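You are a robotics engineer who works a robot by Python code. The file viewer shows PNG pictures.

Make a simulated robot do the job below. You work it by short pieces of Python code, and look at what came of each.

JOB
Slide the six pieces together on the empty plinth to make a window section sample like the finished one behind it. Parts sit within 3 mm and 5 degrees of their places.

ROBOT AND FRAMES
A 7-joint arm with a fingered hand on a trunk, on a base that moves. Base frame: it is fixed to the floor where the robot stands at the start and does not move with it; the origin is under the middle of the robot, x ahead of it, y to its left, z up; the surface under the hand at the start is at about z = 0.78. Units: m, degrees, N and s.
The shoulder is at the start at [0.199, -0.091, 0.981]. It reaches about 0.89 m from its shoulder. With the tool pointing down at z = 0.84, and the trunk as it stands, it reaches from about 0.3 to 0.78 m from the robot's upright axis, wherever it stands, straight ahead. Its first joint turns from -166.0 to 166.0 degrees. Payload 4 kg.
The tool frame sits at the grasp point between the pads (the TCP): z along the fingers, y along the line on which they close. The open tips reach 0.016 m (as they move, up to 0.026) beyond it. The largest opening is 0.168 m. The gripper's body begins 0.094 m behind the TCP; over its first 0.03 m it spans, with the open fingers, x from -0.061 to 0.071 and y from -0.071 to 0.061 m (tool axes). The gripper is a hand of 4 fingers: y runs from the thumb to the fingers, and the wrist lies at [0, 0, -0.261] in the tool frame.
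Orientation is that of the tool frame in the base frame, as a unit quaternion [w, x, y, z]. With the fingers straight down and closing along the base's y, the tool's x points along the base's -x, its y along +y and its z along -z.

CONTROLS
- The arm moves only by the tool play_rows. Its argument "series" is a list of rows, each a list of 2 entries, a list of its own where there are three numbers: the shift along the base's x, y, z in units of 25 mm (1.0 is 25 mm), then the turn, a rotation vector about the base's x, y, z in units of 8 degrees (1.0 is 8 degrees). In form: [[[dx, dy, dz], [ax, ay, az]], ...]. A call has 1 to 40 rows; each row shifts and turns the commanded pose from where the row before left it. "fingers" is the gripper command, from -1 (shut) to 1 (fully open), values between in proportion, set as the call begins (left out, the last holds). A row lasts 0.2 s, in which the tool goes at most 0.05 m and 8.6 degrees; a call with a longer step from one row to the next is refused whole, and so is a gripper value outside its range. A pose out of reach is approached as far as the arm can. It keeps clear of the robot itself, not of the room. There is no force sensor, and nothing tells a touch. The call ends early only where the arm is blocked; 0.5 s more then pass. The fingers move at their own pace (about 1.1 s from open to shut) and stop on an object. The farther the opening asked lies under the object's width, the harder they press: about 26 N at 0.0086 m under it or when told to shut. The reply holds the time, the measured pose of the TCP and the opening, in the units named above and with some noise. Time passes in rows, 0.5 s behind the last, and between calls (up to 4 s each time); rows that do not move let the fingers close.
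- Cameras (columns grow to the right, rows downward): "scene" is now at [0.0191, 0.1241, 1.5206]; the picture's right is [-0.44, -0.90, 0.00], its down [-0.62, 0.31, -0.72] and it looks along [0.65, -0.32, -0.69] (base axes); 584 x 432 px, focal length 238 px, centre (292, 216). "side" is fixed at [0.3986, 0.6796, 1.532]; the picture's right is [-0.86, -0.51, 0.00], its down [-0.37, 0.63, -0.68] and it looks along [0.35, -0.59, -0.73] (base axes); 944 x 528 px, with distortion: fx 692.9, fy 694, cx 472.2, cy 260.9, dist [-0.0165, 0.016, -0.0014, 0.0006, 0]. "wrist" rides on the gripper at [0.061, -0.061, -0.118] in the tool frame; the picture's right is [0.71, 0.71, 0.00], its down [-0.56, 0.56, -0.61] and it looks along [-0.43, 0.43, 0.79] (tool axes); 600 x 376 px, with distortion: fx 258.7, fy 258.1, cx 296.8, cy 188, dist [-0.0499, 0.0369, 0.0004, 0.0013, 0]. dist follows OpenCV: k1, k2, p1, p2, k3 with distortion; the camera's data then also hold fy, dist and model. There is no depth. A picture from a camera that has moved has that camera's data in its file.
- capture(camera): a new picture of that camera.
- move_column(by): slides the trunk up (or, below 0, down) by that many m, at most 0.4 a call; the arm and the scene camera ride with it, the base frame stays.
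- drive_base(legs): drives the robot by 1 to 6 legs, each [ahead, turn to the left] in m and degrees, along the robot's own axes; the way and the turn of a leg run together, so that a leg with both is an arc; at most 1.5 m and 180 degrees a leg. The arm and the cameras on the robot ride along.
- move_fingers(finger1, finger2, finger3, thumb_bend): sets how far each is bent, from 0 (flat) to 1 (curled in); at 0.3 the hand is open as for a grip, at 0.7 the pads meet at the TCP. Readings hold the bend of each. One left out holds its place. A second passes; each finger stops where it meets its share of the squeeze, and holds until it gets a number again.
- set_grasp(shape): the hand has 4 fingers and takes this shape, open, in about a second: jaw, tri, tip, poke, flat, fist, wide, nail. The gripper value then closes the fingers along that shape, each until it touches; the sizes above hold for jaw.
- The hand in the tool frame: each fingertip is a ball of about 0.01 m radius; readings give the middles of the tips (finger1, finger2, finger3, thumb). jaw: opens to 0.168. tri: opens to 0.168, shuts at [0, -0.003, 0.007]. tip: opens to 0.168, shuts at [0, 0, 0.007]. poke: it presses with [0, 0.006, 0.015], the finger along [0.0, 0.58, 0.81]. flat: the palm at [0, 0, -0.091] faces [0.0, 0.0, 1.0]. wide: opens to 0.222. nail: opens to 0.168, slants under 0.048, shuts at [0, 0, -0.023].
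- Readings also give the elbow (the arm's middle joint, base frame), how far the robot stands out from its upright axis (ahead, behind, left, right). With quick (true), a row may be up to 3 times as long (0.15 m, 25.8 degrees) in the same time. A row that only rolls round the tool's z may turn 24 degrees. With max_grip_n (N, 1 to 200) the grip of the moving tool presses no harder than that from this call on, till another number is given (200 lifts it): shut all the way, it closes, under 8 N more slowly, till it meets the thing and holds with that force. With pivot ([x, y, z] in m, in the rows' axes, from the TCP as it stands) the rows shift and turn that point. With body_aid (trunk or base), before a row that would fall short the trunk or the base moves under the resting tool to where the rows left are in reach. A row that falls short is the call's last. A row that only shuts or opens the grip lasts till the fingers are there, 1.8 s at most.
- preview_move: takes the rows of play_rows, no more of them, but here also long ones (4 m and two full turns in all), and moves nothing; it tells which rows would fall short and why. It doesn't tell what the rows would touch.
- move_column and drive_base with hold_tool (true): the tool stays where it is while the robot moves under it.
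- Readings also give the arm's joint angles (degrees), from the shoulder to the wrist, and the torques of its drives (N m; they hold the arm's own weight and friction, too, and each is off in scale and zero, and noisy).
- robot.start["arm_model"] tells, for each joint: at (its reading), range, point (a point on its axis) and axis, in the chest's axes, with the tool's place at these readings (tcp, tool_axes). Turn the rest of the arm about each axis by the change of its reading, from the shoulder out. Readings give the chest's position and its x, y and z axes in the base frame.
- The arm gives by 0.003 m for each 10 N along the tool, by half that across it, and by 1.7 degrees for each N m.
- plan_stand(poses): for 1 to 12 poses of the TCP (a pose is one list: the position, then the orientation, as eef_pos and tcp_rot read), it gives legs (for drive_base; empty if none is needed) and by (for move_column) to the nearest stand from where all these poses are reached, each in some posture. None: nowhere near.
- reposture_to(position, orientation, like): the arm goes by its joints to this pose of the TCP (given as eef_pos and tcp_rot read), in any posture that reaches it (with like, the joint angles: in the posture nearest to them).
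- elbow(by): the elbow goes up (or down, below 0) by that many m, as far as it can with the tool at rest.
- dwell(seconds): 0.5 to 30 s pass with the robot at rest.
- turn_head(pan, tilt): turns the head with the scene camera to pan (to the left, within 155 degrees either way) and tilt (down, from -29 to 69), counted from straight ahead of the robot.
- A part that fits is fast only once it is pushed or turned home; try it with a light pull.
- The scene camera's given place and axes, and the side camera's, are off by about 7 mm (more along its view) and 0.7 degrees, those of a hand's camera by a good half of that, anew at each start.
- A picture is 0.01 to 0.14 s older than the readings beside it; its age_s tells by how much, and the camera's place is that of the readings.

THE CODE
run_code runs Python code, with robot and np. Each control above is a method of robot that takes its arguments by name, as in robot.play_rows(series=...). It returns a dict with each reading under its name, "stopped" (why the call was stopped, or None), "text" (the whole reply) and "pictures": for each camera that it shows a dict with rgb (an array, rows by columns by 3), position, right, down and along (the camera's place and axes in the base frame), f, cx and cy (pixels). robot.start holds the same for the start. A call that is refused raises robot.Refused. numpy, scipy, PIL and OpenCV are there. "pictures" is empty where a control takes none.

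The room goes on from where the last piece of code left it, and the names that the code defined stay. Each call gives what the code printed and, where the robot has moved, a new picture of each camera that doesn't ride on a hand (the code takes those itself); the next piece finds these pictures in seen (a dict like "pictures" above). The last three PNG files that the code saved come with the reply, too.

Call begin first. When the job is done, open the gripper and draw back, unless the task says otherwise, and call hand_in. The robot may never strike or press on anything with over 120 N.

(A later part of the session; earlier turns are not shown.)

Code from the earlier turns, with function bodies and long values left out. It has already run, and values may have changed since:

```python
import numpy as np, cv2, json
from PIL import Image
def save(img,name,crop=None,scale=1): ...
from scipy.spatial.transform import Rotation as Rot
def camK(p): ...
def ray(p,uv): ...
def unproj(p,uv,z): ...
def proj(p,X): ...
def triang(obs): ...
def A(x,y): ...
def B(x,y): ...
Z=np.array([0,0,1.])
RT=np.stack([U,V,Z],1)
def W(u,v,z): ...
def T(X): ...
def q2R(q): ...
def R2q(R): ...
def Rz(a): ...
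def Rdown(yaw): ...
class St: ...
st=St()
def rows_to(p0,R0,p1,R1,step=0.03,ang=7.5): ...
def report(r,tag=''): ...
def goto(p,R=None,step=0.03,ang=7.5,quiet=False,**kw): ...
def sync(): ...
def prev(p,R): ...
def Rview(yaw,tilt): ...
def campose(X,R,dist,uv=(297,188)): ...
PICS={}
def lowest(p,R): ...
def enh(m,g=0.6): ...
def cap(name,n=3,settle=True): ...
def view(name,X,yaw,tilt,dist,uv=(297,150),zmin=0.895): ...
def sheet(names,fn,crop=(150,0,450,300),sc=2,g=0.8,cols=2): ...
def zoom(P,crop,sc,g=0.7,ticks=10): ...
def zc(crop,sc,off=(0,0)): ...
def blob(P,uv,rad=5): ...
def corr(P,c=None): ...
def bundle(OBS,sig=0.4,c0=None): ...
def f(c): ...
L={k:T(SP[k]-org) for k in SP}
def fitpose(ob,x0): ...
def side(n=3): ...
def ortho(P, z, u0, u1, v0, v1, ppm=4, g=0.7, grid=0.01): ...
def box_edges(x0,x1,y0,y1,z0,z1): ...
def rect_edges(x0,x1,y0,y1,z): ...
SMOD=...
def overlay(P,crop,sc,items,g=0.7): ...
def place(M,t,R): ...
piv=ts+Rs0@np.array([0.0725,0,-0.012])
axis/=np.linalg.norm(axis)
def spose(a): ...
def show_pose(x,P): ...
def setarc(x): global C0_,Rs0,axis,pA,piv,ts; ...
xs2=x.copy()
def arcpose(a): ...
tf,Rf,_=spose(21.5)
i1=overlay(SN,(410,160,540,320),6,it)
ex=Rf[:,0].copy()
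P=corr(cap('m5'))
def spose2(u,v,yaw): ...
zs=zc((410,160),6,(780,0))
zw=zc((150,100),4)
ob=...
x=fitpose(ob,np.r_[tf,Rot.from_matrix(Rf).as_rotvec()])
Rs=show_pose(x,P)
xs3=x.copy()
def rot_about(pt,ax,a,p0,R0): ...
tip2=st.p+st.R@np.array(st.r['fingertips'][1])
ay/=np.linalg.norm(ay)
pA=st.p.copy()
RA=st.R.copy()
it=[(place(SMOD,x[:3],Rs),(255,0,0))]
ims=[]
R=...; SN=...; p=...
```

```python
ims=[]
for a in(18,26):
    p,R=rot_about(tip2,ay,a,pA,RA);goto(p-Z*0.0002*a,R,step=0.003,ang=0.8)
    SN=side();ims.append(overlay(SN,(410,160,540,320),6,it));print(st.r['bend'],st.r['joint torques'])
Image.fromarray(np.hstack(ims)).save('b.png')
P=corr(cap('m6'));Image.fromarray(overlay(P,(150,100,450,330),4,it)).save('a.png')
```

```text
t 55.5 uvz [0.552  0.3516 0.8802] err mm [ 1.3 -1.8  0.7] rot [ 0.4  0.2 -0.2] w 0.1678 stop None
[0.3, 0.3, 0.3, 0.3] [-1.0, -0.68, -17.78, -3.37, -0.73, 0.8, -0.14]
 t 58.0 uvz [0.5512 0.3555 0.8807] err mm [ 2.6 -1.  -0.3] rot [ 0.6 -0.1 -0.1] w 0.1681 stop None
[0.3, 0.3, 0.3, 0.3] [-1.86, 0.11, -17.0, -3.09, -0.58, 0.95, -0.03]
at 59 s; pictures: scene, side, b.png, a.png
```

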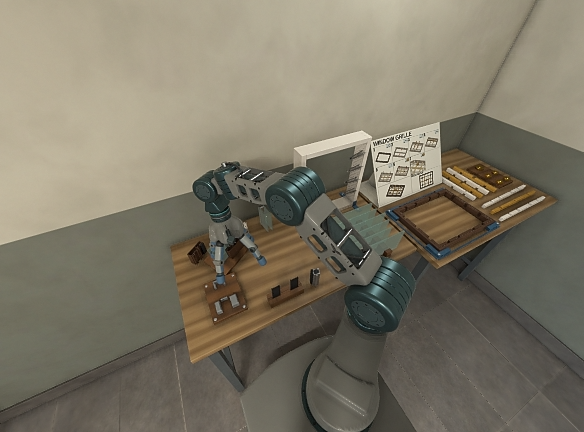

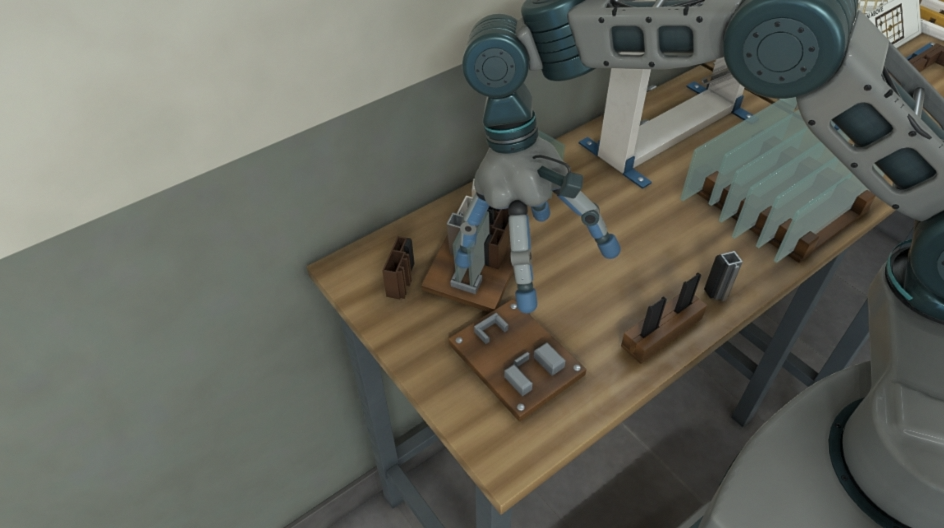

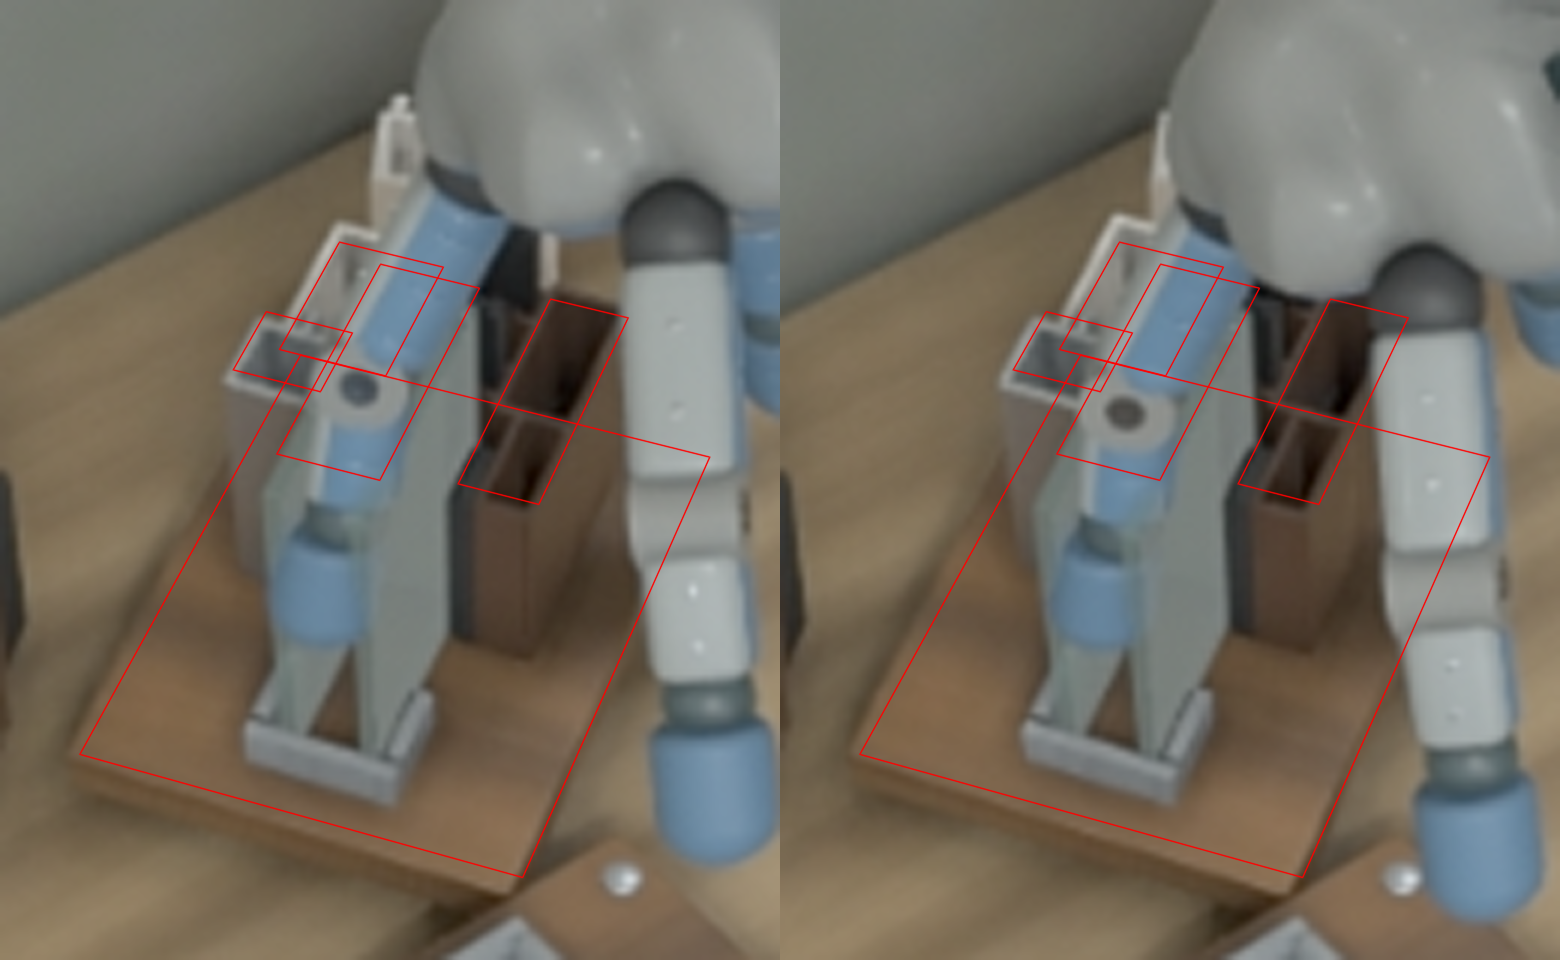

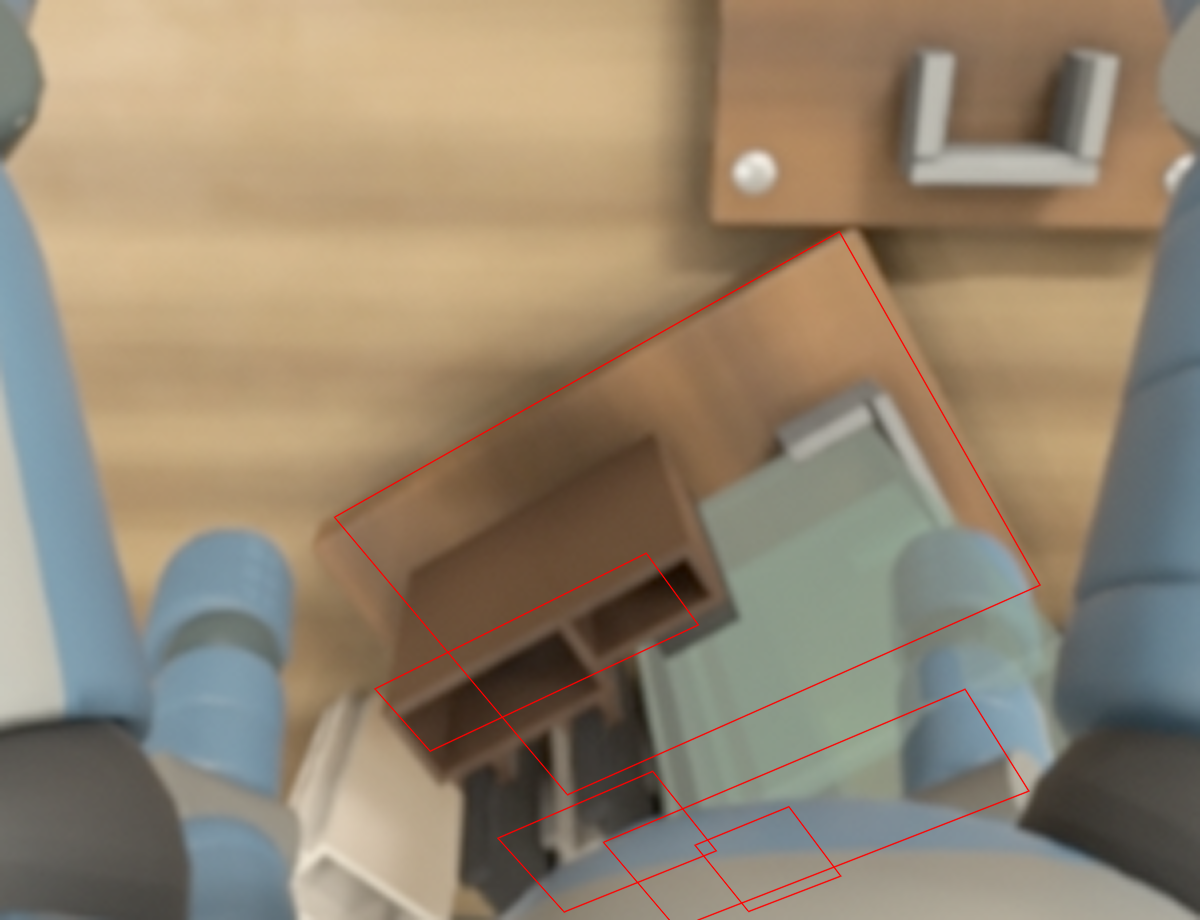

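```python
zs=zc((410,160),6,(780,0));zw=zc((150,100),4)
ob=[(SN,'plFR',zs(848,758)),(SN,'plFL',zs(1286,886)),(SN,'dFR',zs(1000,385)),(SN,'wNR',zs(1112,215)),(SN,'bFL',zs(1312,508)),(SN,'bFLb',zs(1308,652)),(P,'plFL',zw(857,228)),(P,'plNL',zw(314,544)),(P,'bFL',zw(700,548)),(P,'bFLb',zw(653,434)),(P,'bNL',zw(385,712))]
x=fitpose(ob,xs3);Rs=show_pose(x,P);xs4=x.copy()
print(Rs.T@RT.T@P['Rt'])
```

```text
[ 0.7 -2.7  0.9  0.1 -0.7 -1.2  0.4 -1.  -1.   1.1  0.7  0.5 -0.6  0.3  0.5 -0.6 -0.9 -0.3  0.8 -1.   1.7  1.3]
[0.6495 0.3759 0.806 ] [121.4401   7.9849  -0.6615]
[[-0.5165 -0.8523 -0.0823]
 [ 0.8449 -0.5229  0.1125]
 [-0.1389 -0.0114  0.9902]]
bottom plNR [0.7346 0.3414 0.8049]
bottom plNL [0.6397 0.2846 0.8035]
bottom plFR [0.6613 0.4643 0.7848]
bottom plFL [0.5662 0.4079 0.7833]
tips world [[0.4849 0.4229 0.8909]
 [0.6106 0.4208 0.8557]
 [0.6111 0.2897 0.8616]
 [0.4851 0.2911 0.8969]] 
in sample frame [[ 0.1129  0.1147  0.1029]
 [ 0.0511  0.009   0.0575]
 [-0.0607  0.0772  0.0485]
 [ 0.0007  0.1834  0.094 ]]
[[ 0.9346  0.266   0.2362]
 [ 0.2035 -0.9443  0.2585]
 [ 0.2918 -0.1935 -0.9367]]
at 59 s; pictures: none, as the robot has not moved
```

```python
st.r=robot.move_fingers(finger3=0.55);print(st.r['bend'],st.r['fingertips'])
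setarc(xs4);RA=st.R.copy()
for a in(4,8): goto(*arcpose(a),step=0.002,ang=0.7)
tf,Rf,_=spose(8)
it=[(place(SMOD,tf,Rf),(255,0,0))]
ims=[overlay(side(),(410,160,540,320),5,it)]
cp=RT@(tf+Rf@np.array([0.041,0.003,0.095]));ay=RT@axis;pA=st.p.copy();RA=st.R.copy()
for a in(12,24):
    p,R=rot_about(cp,ay,-a,pA,RA);goto(p,R,step=0.003,ang=1)
    SN=side();ims.append(overlay(SN,(410,160,540,320),5,it));print(st.r['bend'],st.r['joint torques'])
Image.fromarray(np.hstack(ims)).save('b.png')
P=corr(cap('m7'));Image.fromarray(overlay(P,(150,100,450,330),4,it)).save('a.png')
```

```text
[0.3, 0.3, 0.47, 0.3] [[0.0932, 0.0001, 0.0076], [-0.0003, 0.0932, 0.0074], [-0.0559, 0.0001, 0.012], [-0.0003, -0.0929, 0.0071]]
 t 61.9 uvz [0.554  0.35   0.8793] err mm [ 1.9 -0.7  0.9] rot [ 0.6 -0.1 -0.2] w 0.1171 stop None
 t 63.6 uvz [0.5582 0.3438 0.8765] err mm [ 2.7 -1.5  1.2] rot [ 0.4  0.4 -0.4] w 0.1171 stop None
 t 66.5 uvz [0.5568 0.348  0.8732] err mm [ 3.2 -0.3  0.8] rot [-0.3  0.1 -0.2] w 0.1171 stop None
[0.3, 0.3, 0.55, 0.3] [-2.65, -0.23, -18.32, -2.94, -1.45, 0.11, -0.21]
 t 69.1 uvz [0.5534 0.3503 0.8711] err mm [ 1.9 -1.5  0.7] rot [-0.2 -0.1 -0.5] w 0.1171 stop None
[0.3, 0.3, 0.55, 0.3] [-1.07, -0.35, -17.33, -2.44, -1.11, 0.27, -0.1]
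at 70 s; pictures: scene, side, b.png, a.png
```

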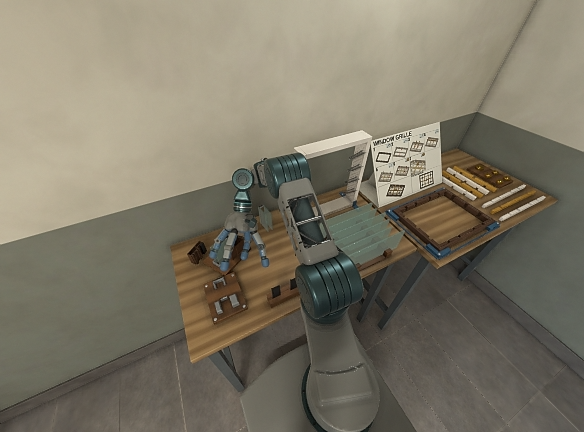

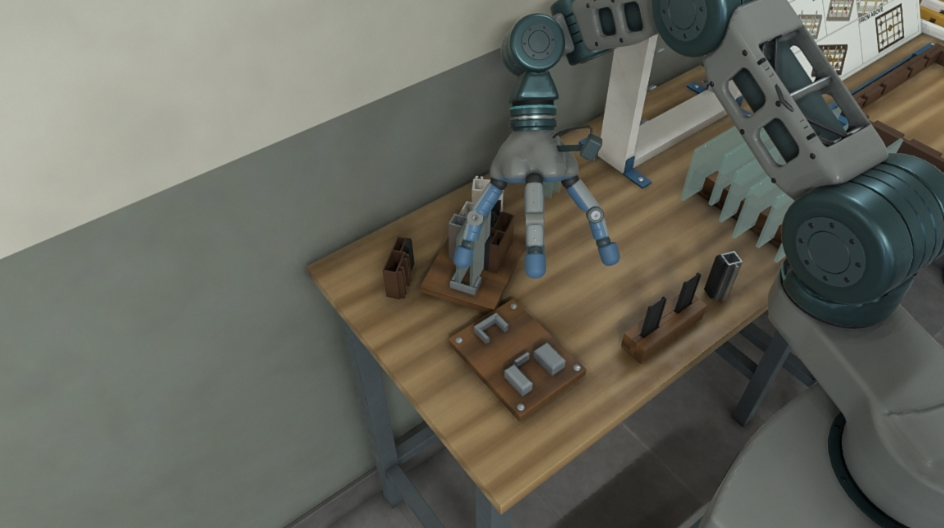

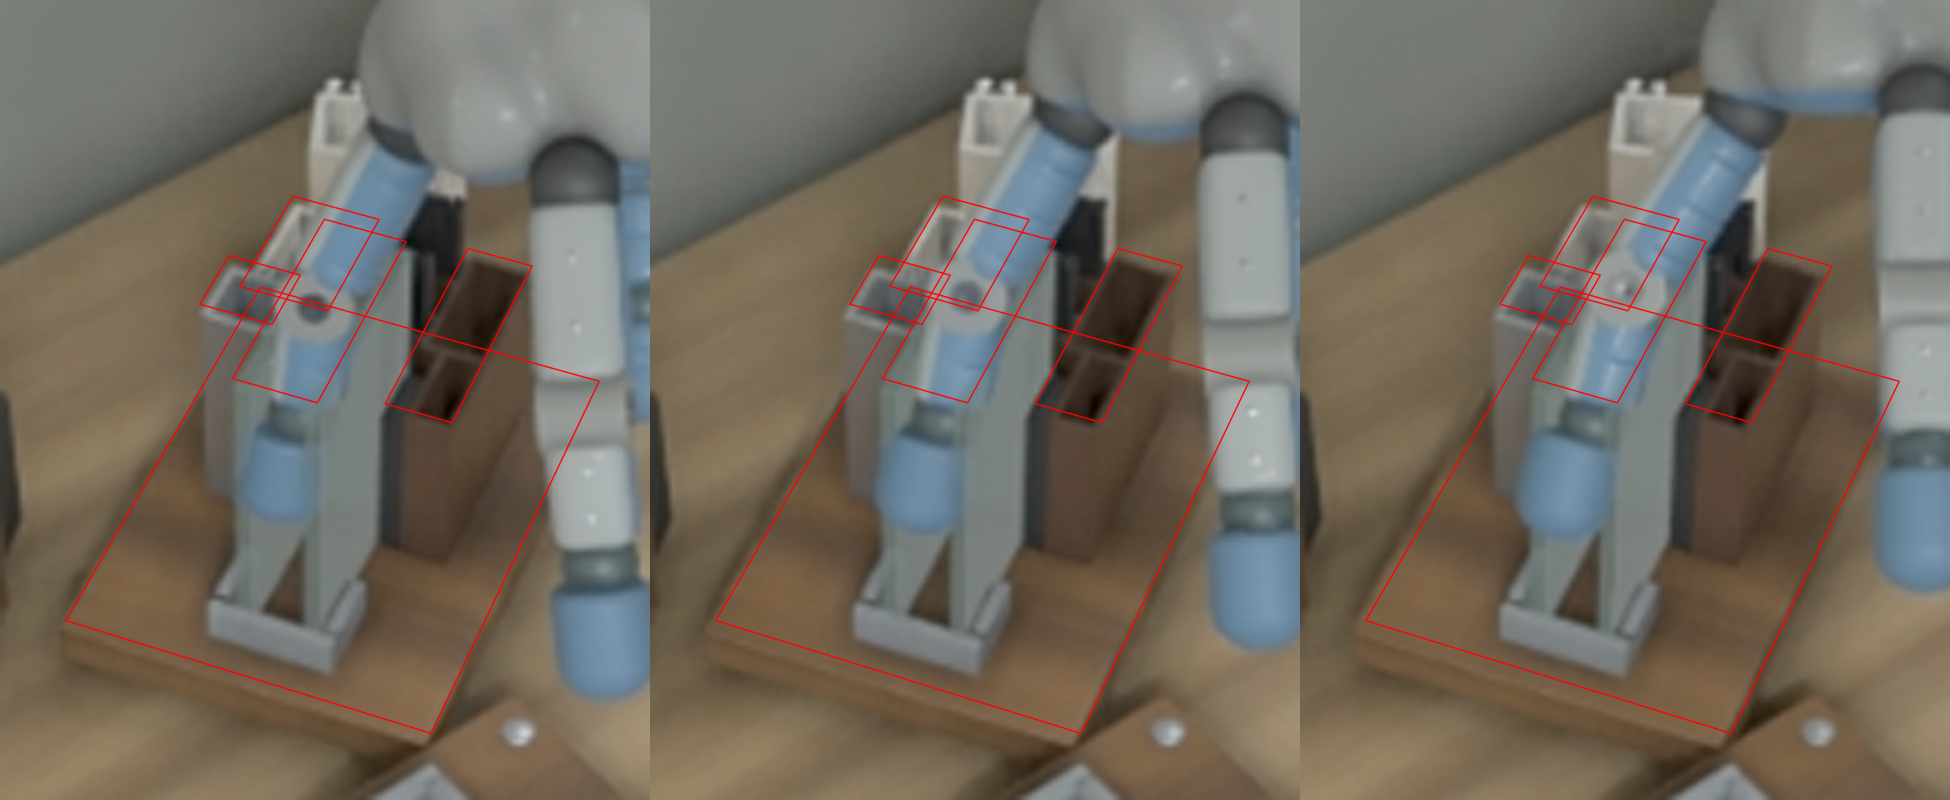

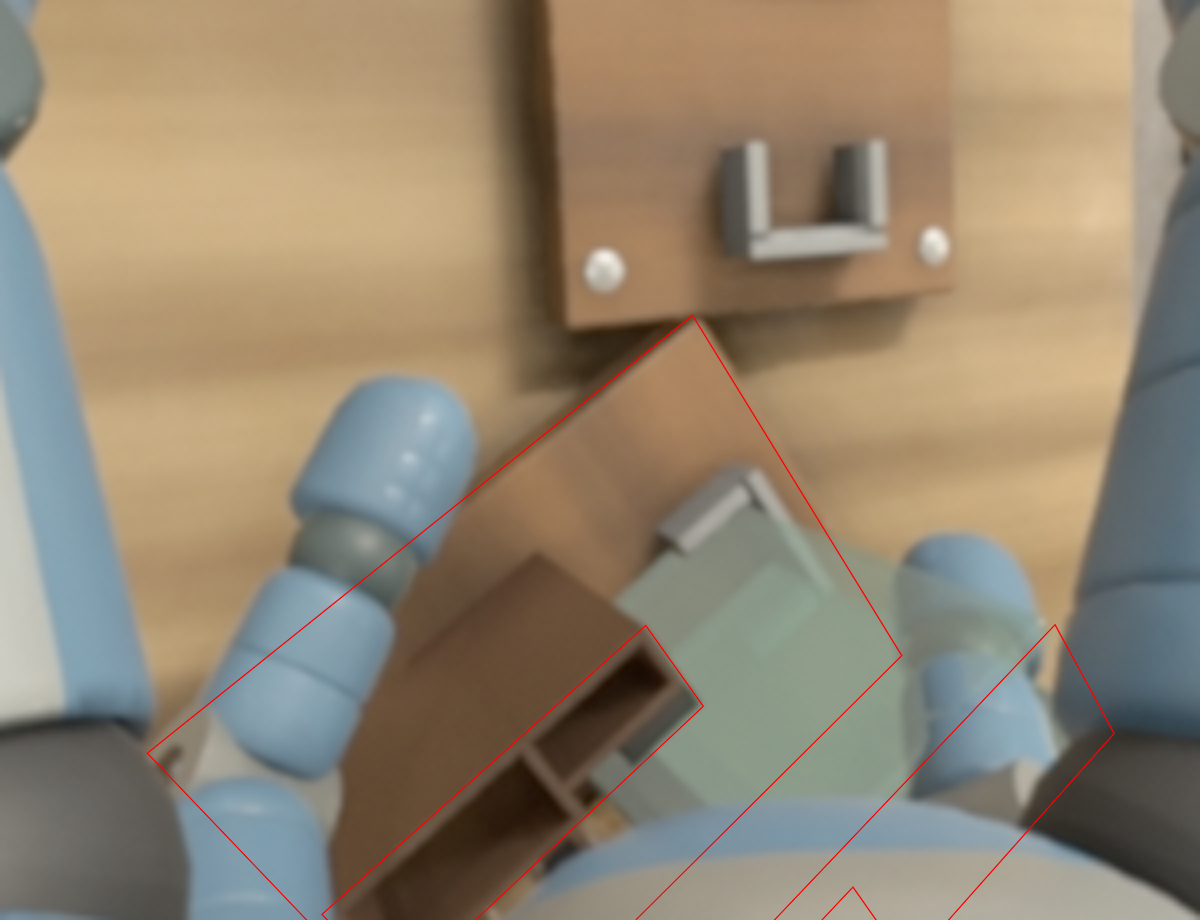

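```python
pB=st.p.copy();RB=st.R.copy()
zs_=Rf.T@RT.T@RB[:,2];dd=np.array([zs_[0],0,zs_[2]]);dd/=np.linalg.norm(dd);print(zs_,dd)
dW=RT@Rf@dd;nW=RT@Rf@np.array([-dd[2],0,dd[0]])
def path(poses,**kw):
    rows=[];p0,R0=st.p,st.R
    for p,R in poses:
        rows+=rows_to(p0,R0,p,R,0.045,8.4);p0,R0=p,R
    for i in range(0,len(rows),40):
        r=robot.play_rows(series=rows[i:i+40],**kw);st.r=r
        if r['stopped']: print(r['text']);sync();raise RuntimeError('stopped')
    st.p=np.array(p0,float);st.R=R0.copy();report(r);return r
out=0.0;tw=0.0
def twist(to,dout,n=8):
    global out,tw
    ps=[]
    for i in range(1,n+1):
        a=tw+(to-tw)*i/n;o=out+dout*i/n
        p,R=rot_about(cp,dW,a,pB,RB);ps.append((p+nW*o,R))
    tw=to;out+=dout;path(ps)
p,R=rot_about(cp,dW,24,pB,RB);print(prev(p,R))
ims=[]
for to in(20,0,20):
    twist(to,0.0015);ims.append(overlay(side(),(410,160,540,320),5,it));print(st.r['bend'])
Image.fromarray(np.hstack(ims)).save('b.png')
```

```text
[ 0.5893  0.2665 -0.7627] [ 0.6114  0.     -0.7913]
every row is in reach
fingertips at the last pose, as now bent (base frame): [[0.646, 0.219, 0.949], [0.725, 0.163, 0.86], [0.634, 0.117, 0.863], [0.551, 0.134, 0.918]]
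 t 71.8 uvz [0.5391 0.3736 0.8903] err mm [ 2.5 -0.8 -1. ] rot [ 0.1 -0.  -0.3] w 0.1171 stop None
[0.3, 0.26, 0.55, 0.3]
 t 73.8 uvz [0.5515 0.354  0.8716] err mm [ 1.3  0.1 -0.6] rot [-0.1  0.2 -0.2] w 0.1171 stop None
[0.3, 0.28, 0.55, 0.3]
 t 75.8 uvz [0.5372 0.3743 0.8914] err mm [ 1.9 -2.2 -1.7] rot [-0.2  0.3  0. ] w 0.1171 stop None
[0.3, 0.24, 0.55, 0.3]
at 76 s; pictures: scene, side, b.png
```

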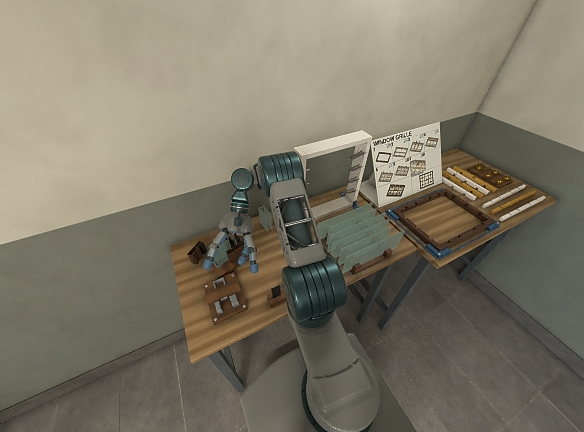

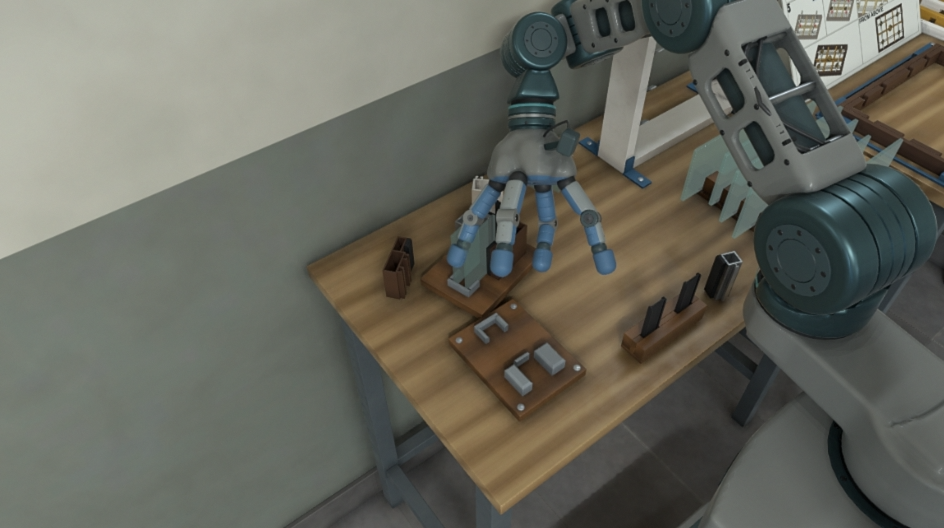

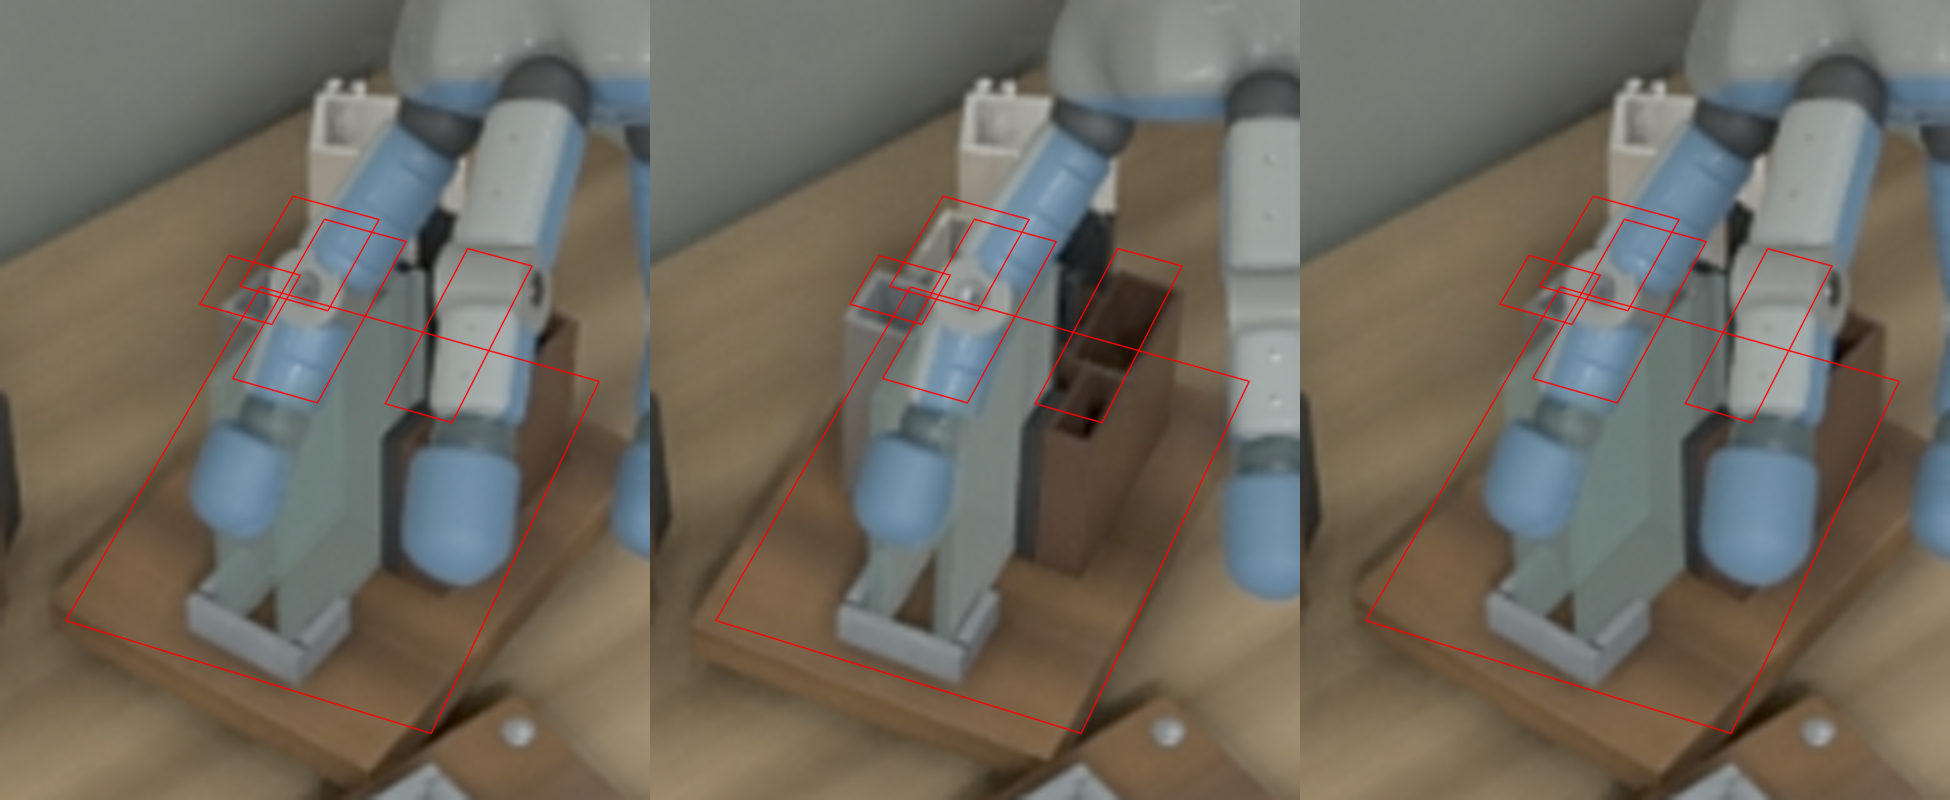

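```python
twist(4,0.0)
P=corr(cap('m8'));SN=side()
Image.fromarray(zoom(P,(150,100,450,330),4)).save('a.png')
Image.fromarray(zoom(SN,(410,160,540,320),7)).save('b.png');print(st.r['bend'],st.r['fingertips'])
```

```text
t 77.8 uvz [0.5481 0.3566 0.8746] err mm [ 2.1 -2.1 -2.5] rot [-0.3  0.5 -0.1] w 0.1171 stop None
[0.3, 0.28, 0.55, 0.3] [[0.0932, 0.0001, 0.0076], [0.0006, 0.096, 0.0059], [-0.0405, 0.0003, 0.0063], [-0.0003, -0.0929, 0.0071]]
at 78 s; pictures: scene, side, a.png, b.png
```

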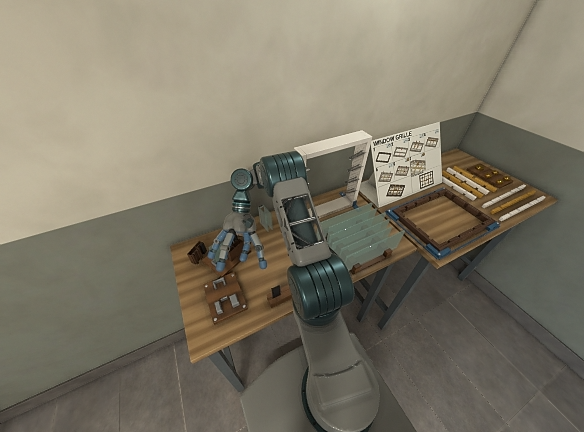

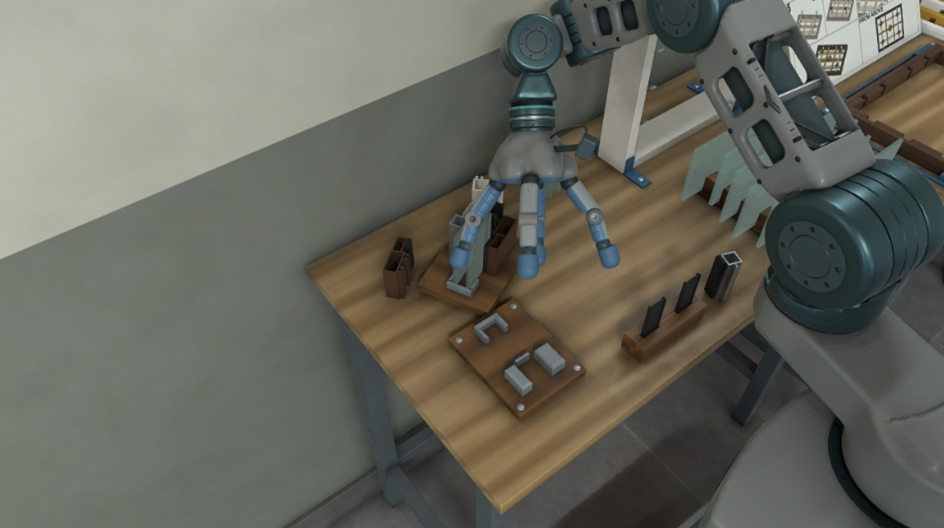

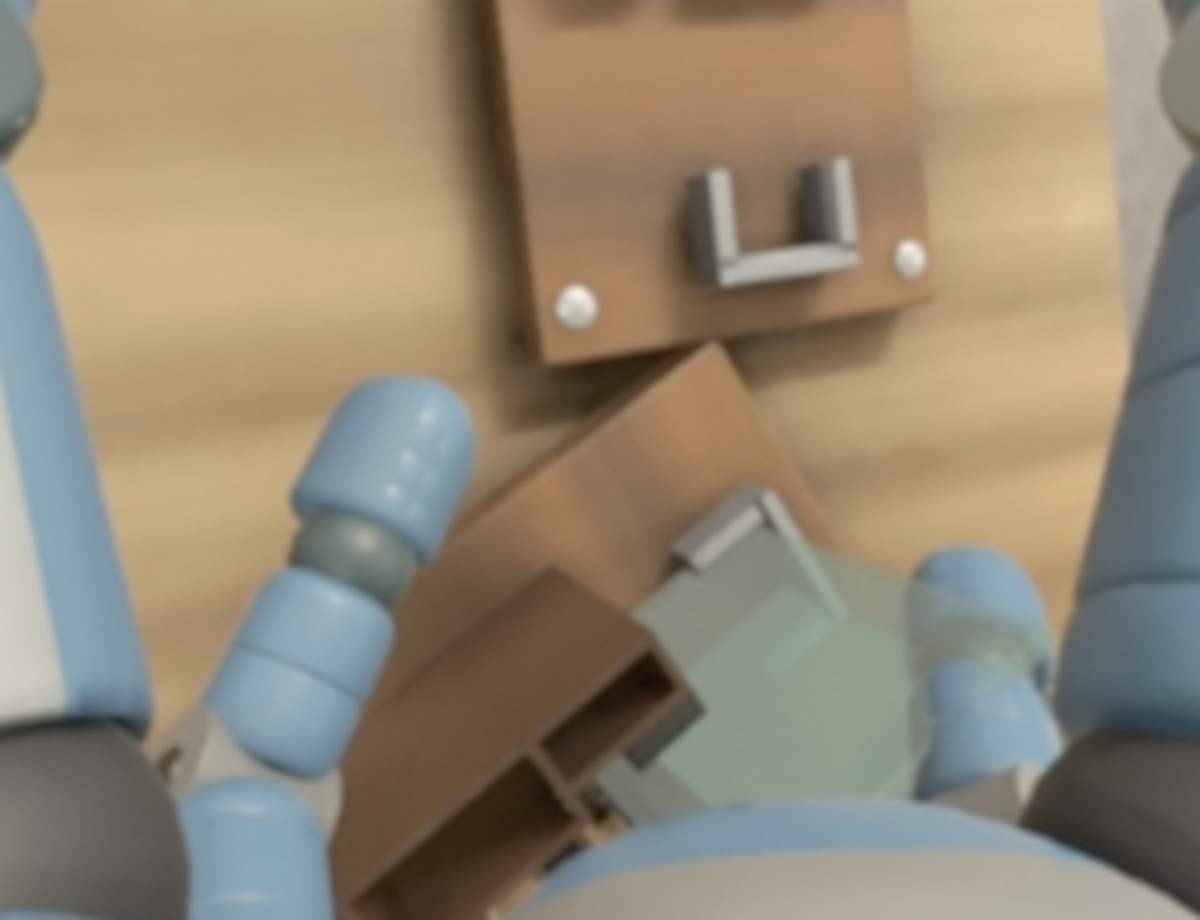

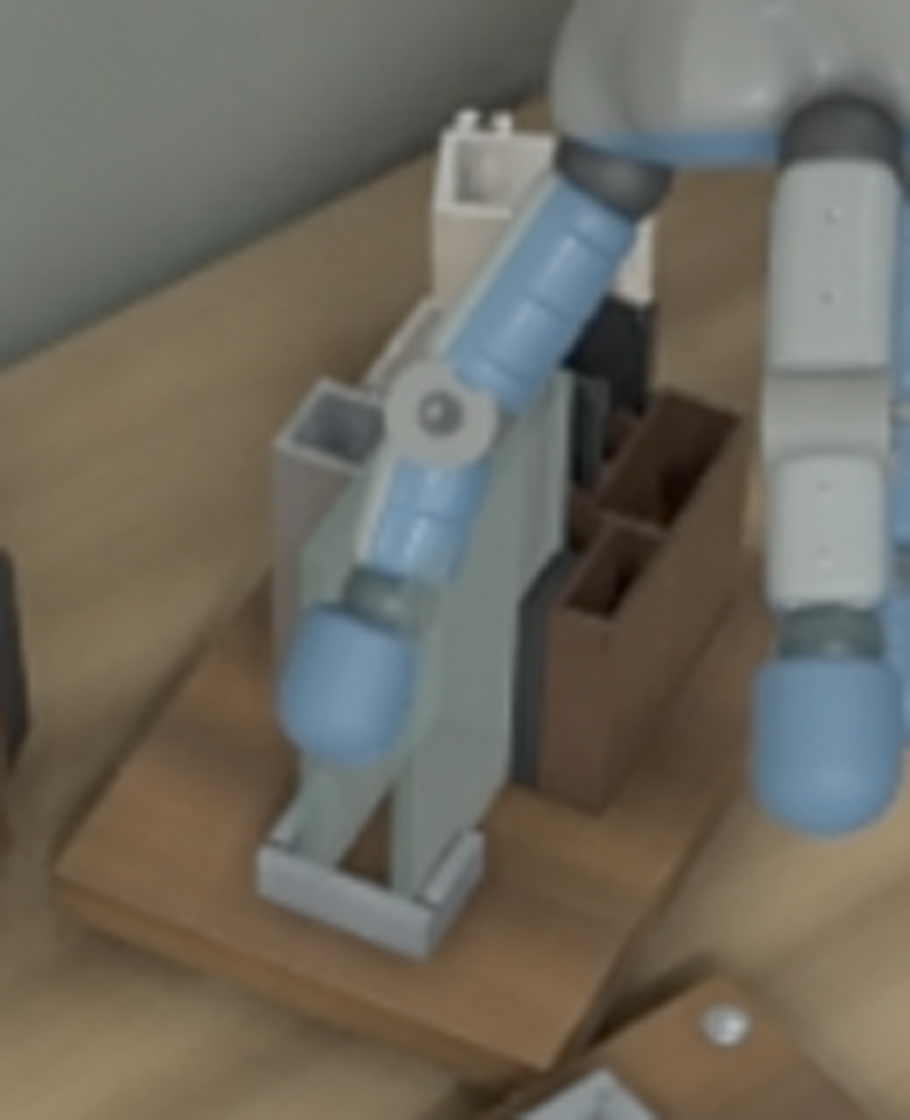

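```python
L.update({'plNR':np.array([-.0725,-.055,0]),'plNL':np.array([-.0725,.055,0]),'plFR':np.array([.0725,-.055,0]),'plFL':np.array([.0725,.055,0])})
zs=zc((410,160),7);zw=zc((150,100),4)
ob=[(SN,'plFR',zs(54,872)),(SN,'plFL',zs(546,1066)),(SN,'dFR',zs(273,444)),(SN,'dNR',zs(320,378)),(SN,'bFL',zs(612,620)),(SN,'bNL',zs(746,415)),(SN,'bFLb',zs(598,812)),(P,'plFL',zw(714,339)),(P,'bFL',zw(655,631)),(P,'bFLb',zw(552,566)),(P,'bNL',zw(343,902))]
x=fitpose(ob,xs3);Rs=show_pose(x,P);xs5=x.copy()
def fstate(t,R):
    r=st.r;pe=np.array(r['eef_pos']);Re=q2R(r['tcp_rot'])
    tip=(T(pe+Re@np.array(r['fingertips'][1]))-t)@R;z=R.T@RT.T@Re[:,2];xx=R.T@RT.T@Re[:,0]
    d=np.cross([0,1,0],xx);d/=np.linalg.norm(d);phi=np.degrees(np.arctan2(-d[2],d[0]))
    tip=tip+R.T@RT.T@Re[:,1]*(0.0025-tip[1])/(R.T@RT.T@Re[:,1])[1]
    st_=(0.098-tip[2])/d[2];sf=(0.055-tip[0])/d[0];top=tip+d*st_;far=tip+d*sf
    print('tip',tip,'phi %.1f'%phi,'xtool',xx,'top x %.4f far z %.4f depth %.4f'%(top[0],far[2],(np.array([0.055,0,0.098])-tip)@np.array([-d[2],0,d[0]])),'s',st_,sf)
    return top,far,phi
top,far,phi=fstate(x[:3],Rs)
```

```text
[ 0.5 -0.4  1.3 -1.  -0.6 -0.8 -0.4 -0.9 -0.3  1.  -0.2  0.  -0.   0.9 -1.   0.5  0.   0.2  0.7 -0.9  0.1 -0.4]
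[0.6481 0.3808 0.7951] [117.8938  -1.0672  -1.6738]
[[-0.4678 -0.8837 -0.0171]
 [ 0.8837 -0.4672 -0.0301]
 [ 0.0186 -0.0292  0.9994]]
bottom plNR [0.7308 0.3428 0.7834]
bottom plNL [0.6336 0.2914 0.7802]
bottom plFR [0.663  0.471  0.7861]
bottom plFL [0.5657 0.4196 0.7829]
tips world [[0.4977 0.4135 0.9295]
 [0.6099 0.4295 0.8594]
 [0.5654 0.3367 0.8436]
 [0.4817 0.2923 0.8801]] 
in sample frame [[0.1017 0.1137 0.1359]
 [0.062  0.0091 0.0634]
 [0.0005 0.0922 0.0512]
 [0.0012 0.1859 0.0904]]
tip [0.0643 0.0025 0.0623] phi 49.6 xtool [0.7519 0.1558 0.6406] top x 0.0339 far z 0.0732 depth 0.0161 s -0.04687412180548082 -0.014314440178015442
at 78 s; pictures: none, as the robot has not moved
```

```python
t5,R5=spose2(0.648,0.381,118);pA=st.p.copy()-Z*0.002;RA=st.R.copy()
def rigid(t0,y0,t1,y1,p0,R0):
    Rr=Rz(y1-y0);return RT@t1+Rr@(p0-RT@t0),Rr@R0
t6,R6=spose2(0.632,0.366,90)
p6,Rh6=rigid(t5,118,t6,90,pA,RA)
for a in(0,20,37):
    p,R=rot_about(RT@(t6+R6@np.array([0.034,0.0025,0.098])),RT@R6[:,1],-a,p6,Rh6);print(a,T(p),'wrist',T(p-R[:,2]*0.261),prev(p,R))
ims=[]
for f in(0.5,1.0):
    f0=f-0.5
    path([rigid(t5,118,t5+(t6-t5)*g,118-28*g,pA,RA) for g in np.linspace(f0,f,11)[1:]])
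    ims.append(overlay(side(),(390,160,560,320),5,[(place(SMOD,t5+(t6-t5)*f,Rz(118-28*f)),(255,0,0))]));print(st.r['bend'])
Image.fromarray(np.hstack(ims)).save('b.png')
```

```text
0 [0.5314 0.3942 0.8751] wrist [0.6079 0.2408 1.0719] every row is in reach
fingertips at the last pose, as now bent (base frame): [[0.653, 0.235, 0.929], [0.738, 0.159, 0.859], [0.638, 0.134, 0.843], [0.55, 0.17, 0.879]]
20 [0.5314 0.4001 0.8741] wrist [0.6079 0.1887 1.0066] every row is in reach
fingertips at the last pose, as now bent (base frame): [[0.646, 0.218, 0.95], [0.741, 0.167, 0.871], [0.645, 0.151, 0.835], [0.552, 0.175, 0.869]]
37 [0.5314 0.4052 0.8748] wrist [0.6079 0.1642 0.9397] every row is in reach
fingertips at the last pose, as now bent (base frame): [[0.639, 0.2, 0.962], [0.743, 0.17, 0.883], [0.651, 0.166, 0.833], [0.555, 0.182, 0.862]]
 t 81.0 uvz [0.5367 0.3744 0.8739] err mm [ 1.1 -2.1 -1.2] rot [-0.1 -0.  -0.5] w 0.1171 stop None
[0.3, 0.3, 0.55, 0.3]
 t 83.4 uvz [0.5325 0.392  0.8744] err mm [ 1.1 -2.2 -0.7] rot [ 0.   0.2 -0. ] w 0.1171 stop None
[0.3, 0.31, 0.55, 0.3]
at 83 s; pictures: scene, side, b.png
```

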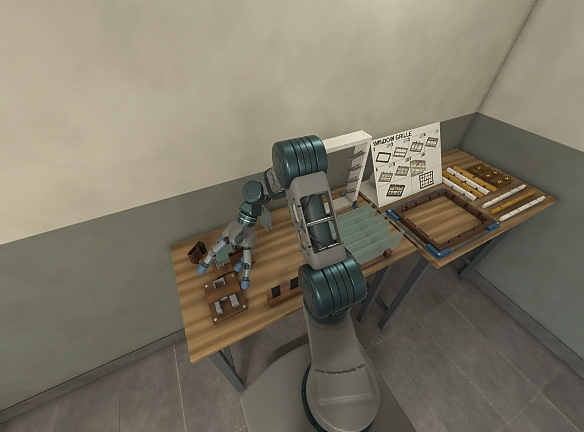

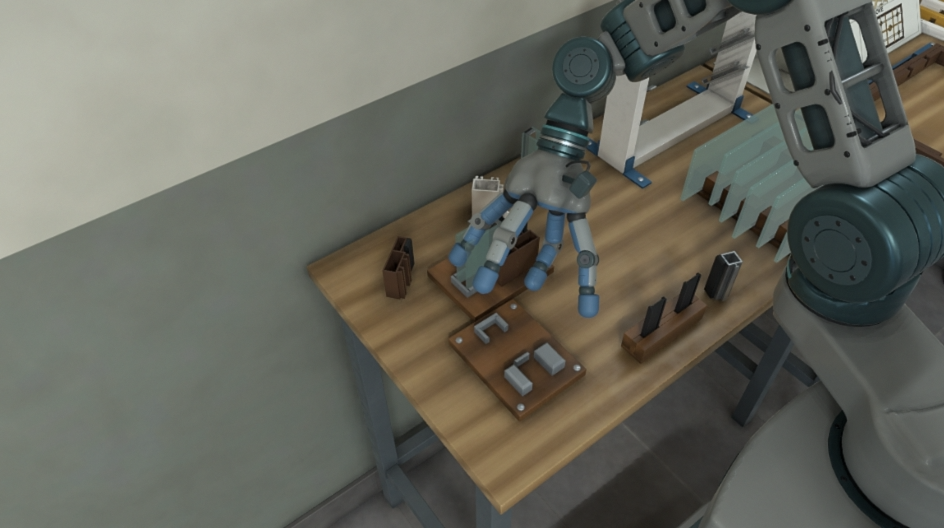

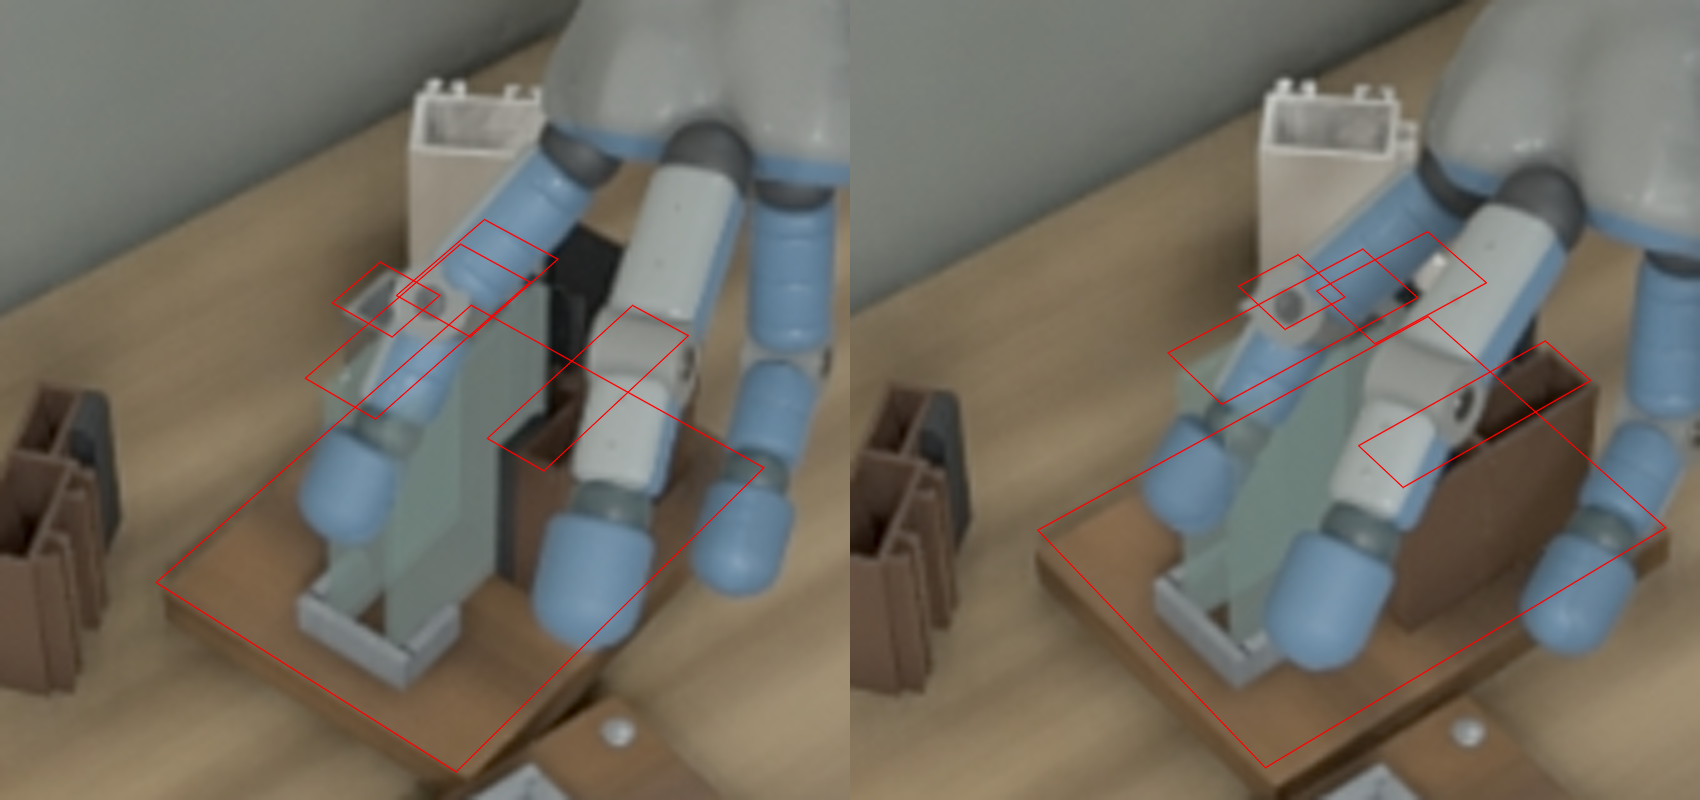

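```python
P8=PICS['m8'];o,v=ray(SN,zc((410,160),7)(438,412));o=P8['Rt'].T@(o-P8['eef']);v=P8['Rt'].T@v[0]
kn=o+v*(0.010-o[0])/v[0];kn[0]=0;print('knuckle tool',kn)
t6,R6=spose2(0.630,0.364,90)
top,far,phi=fstate(t6,R6)
def knuckle(t,R):
    r=st.r;return (T(np.array(r['eef_pos'])+q2R(r['tcp_rot'])@kn)-t)@R
print('knuckle',knuckle(t6,R6))
it=[(place(SMOD,t6,R6),(255,0,0))]
pA=st.p.copy();RA=st.R.copy();cp=RT@(t6+R6@np.array([top[0]-0.003,0.0025,0.098]));ay=RT@R6[:,1]
def lever(a0,a1):
    ps=[]
    for a in np.arange(a0+1,a1+.1,1):
        p,R=rot_about(cp,ay,-a,pA,RA);ps.append((p-Z*min(a,10)*0.0002,R))
    path(ps)
ims=[]
for a0,a1 in((0,8),(8,16)):
    lever(a0,a1);ims.append(overlay(side(),(390,160,560,320),5,it));print(st.r['bend'],st.r['joint torques']);fstate(t6,R6);print(knuckle(t6,R6))
Image.fromarray(np.hstack(ims)).save('b.png')
P=corr(cap('m9'));Image.fromarray(overlay(P,(150,100,450,330),4,it)).save('a.png')
```

```text
knuckle tool [ 0.      0.0799 -0.0536]
tip [0.0661 0.0025 0.0635] phi 48.8 xtool [0.7396 0.1807 0.6483] top x 0.0359 far z 0.0762 depth 0.0144 s -0.04583903320920512 -0.01686770594832198
knuckle [0.0227 0.0067 0.1124]
 t 85.5 uvz [0.5336 0.3947 0.8726] err mm [ 2.2 -1.7 -0.6] rot [-0.4  0.3  0. ] w 0.1171 stop None
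[0.3, 0.31, 0.55, 0.3] [0.14, 0.08, -15.25, -2.15, -1.54, -0.04, -0.03]
tip [0.0705 0.0025 0.0668] phi 41.1 xtool [0.6473 0.1792 0.7409] top x 0.0347 far z 0.0803 depth 0.0133 s -0.04745700277005975 -0.02056079348114118
[0.0213 0.0054 0.1094]
 t 87.3 uvz [0.5336 0.3979 0.8726] err mm [ 2.2 -0.9 -0.3] rot [-0.1  0.1 -0. ] w 0.1171 stop None
[0.3, 0.31, 0.55, 0.3] [0.03, 0.89, -15.99, -2.2, -1.9, -0.11, -0.03]
tip [0.0748 0.0025 0.073 ] phi 32.9 xtool [0.5346 0.1812 0.8255] top x 0.0361 far z 0.0858 depth 0.0103 s -0.046083293760899556 -0.023562238990569303
[0.0201 0.0056 0.1081]
at 88 s; pictures: scene, side, b.png, a.png
```

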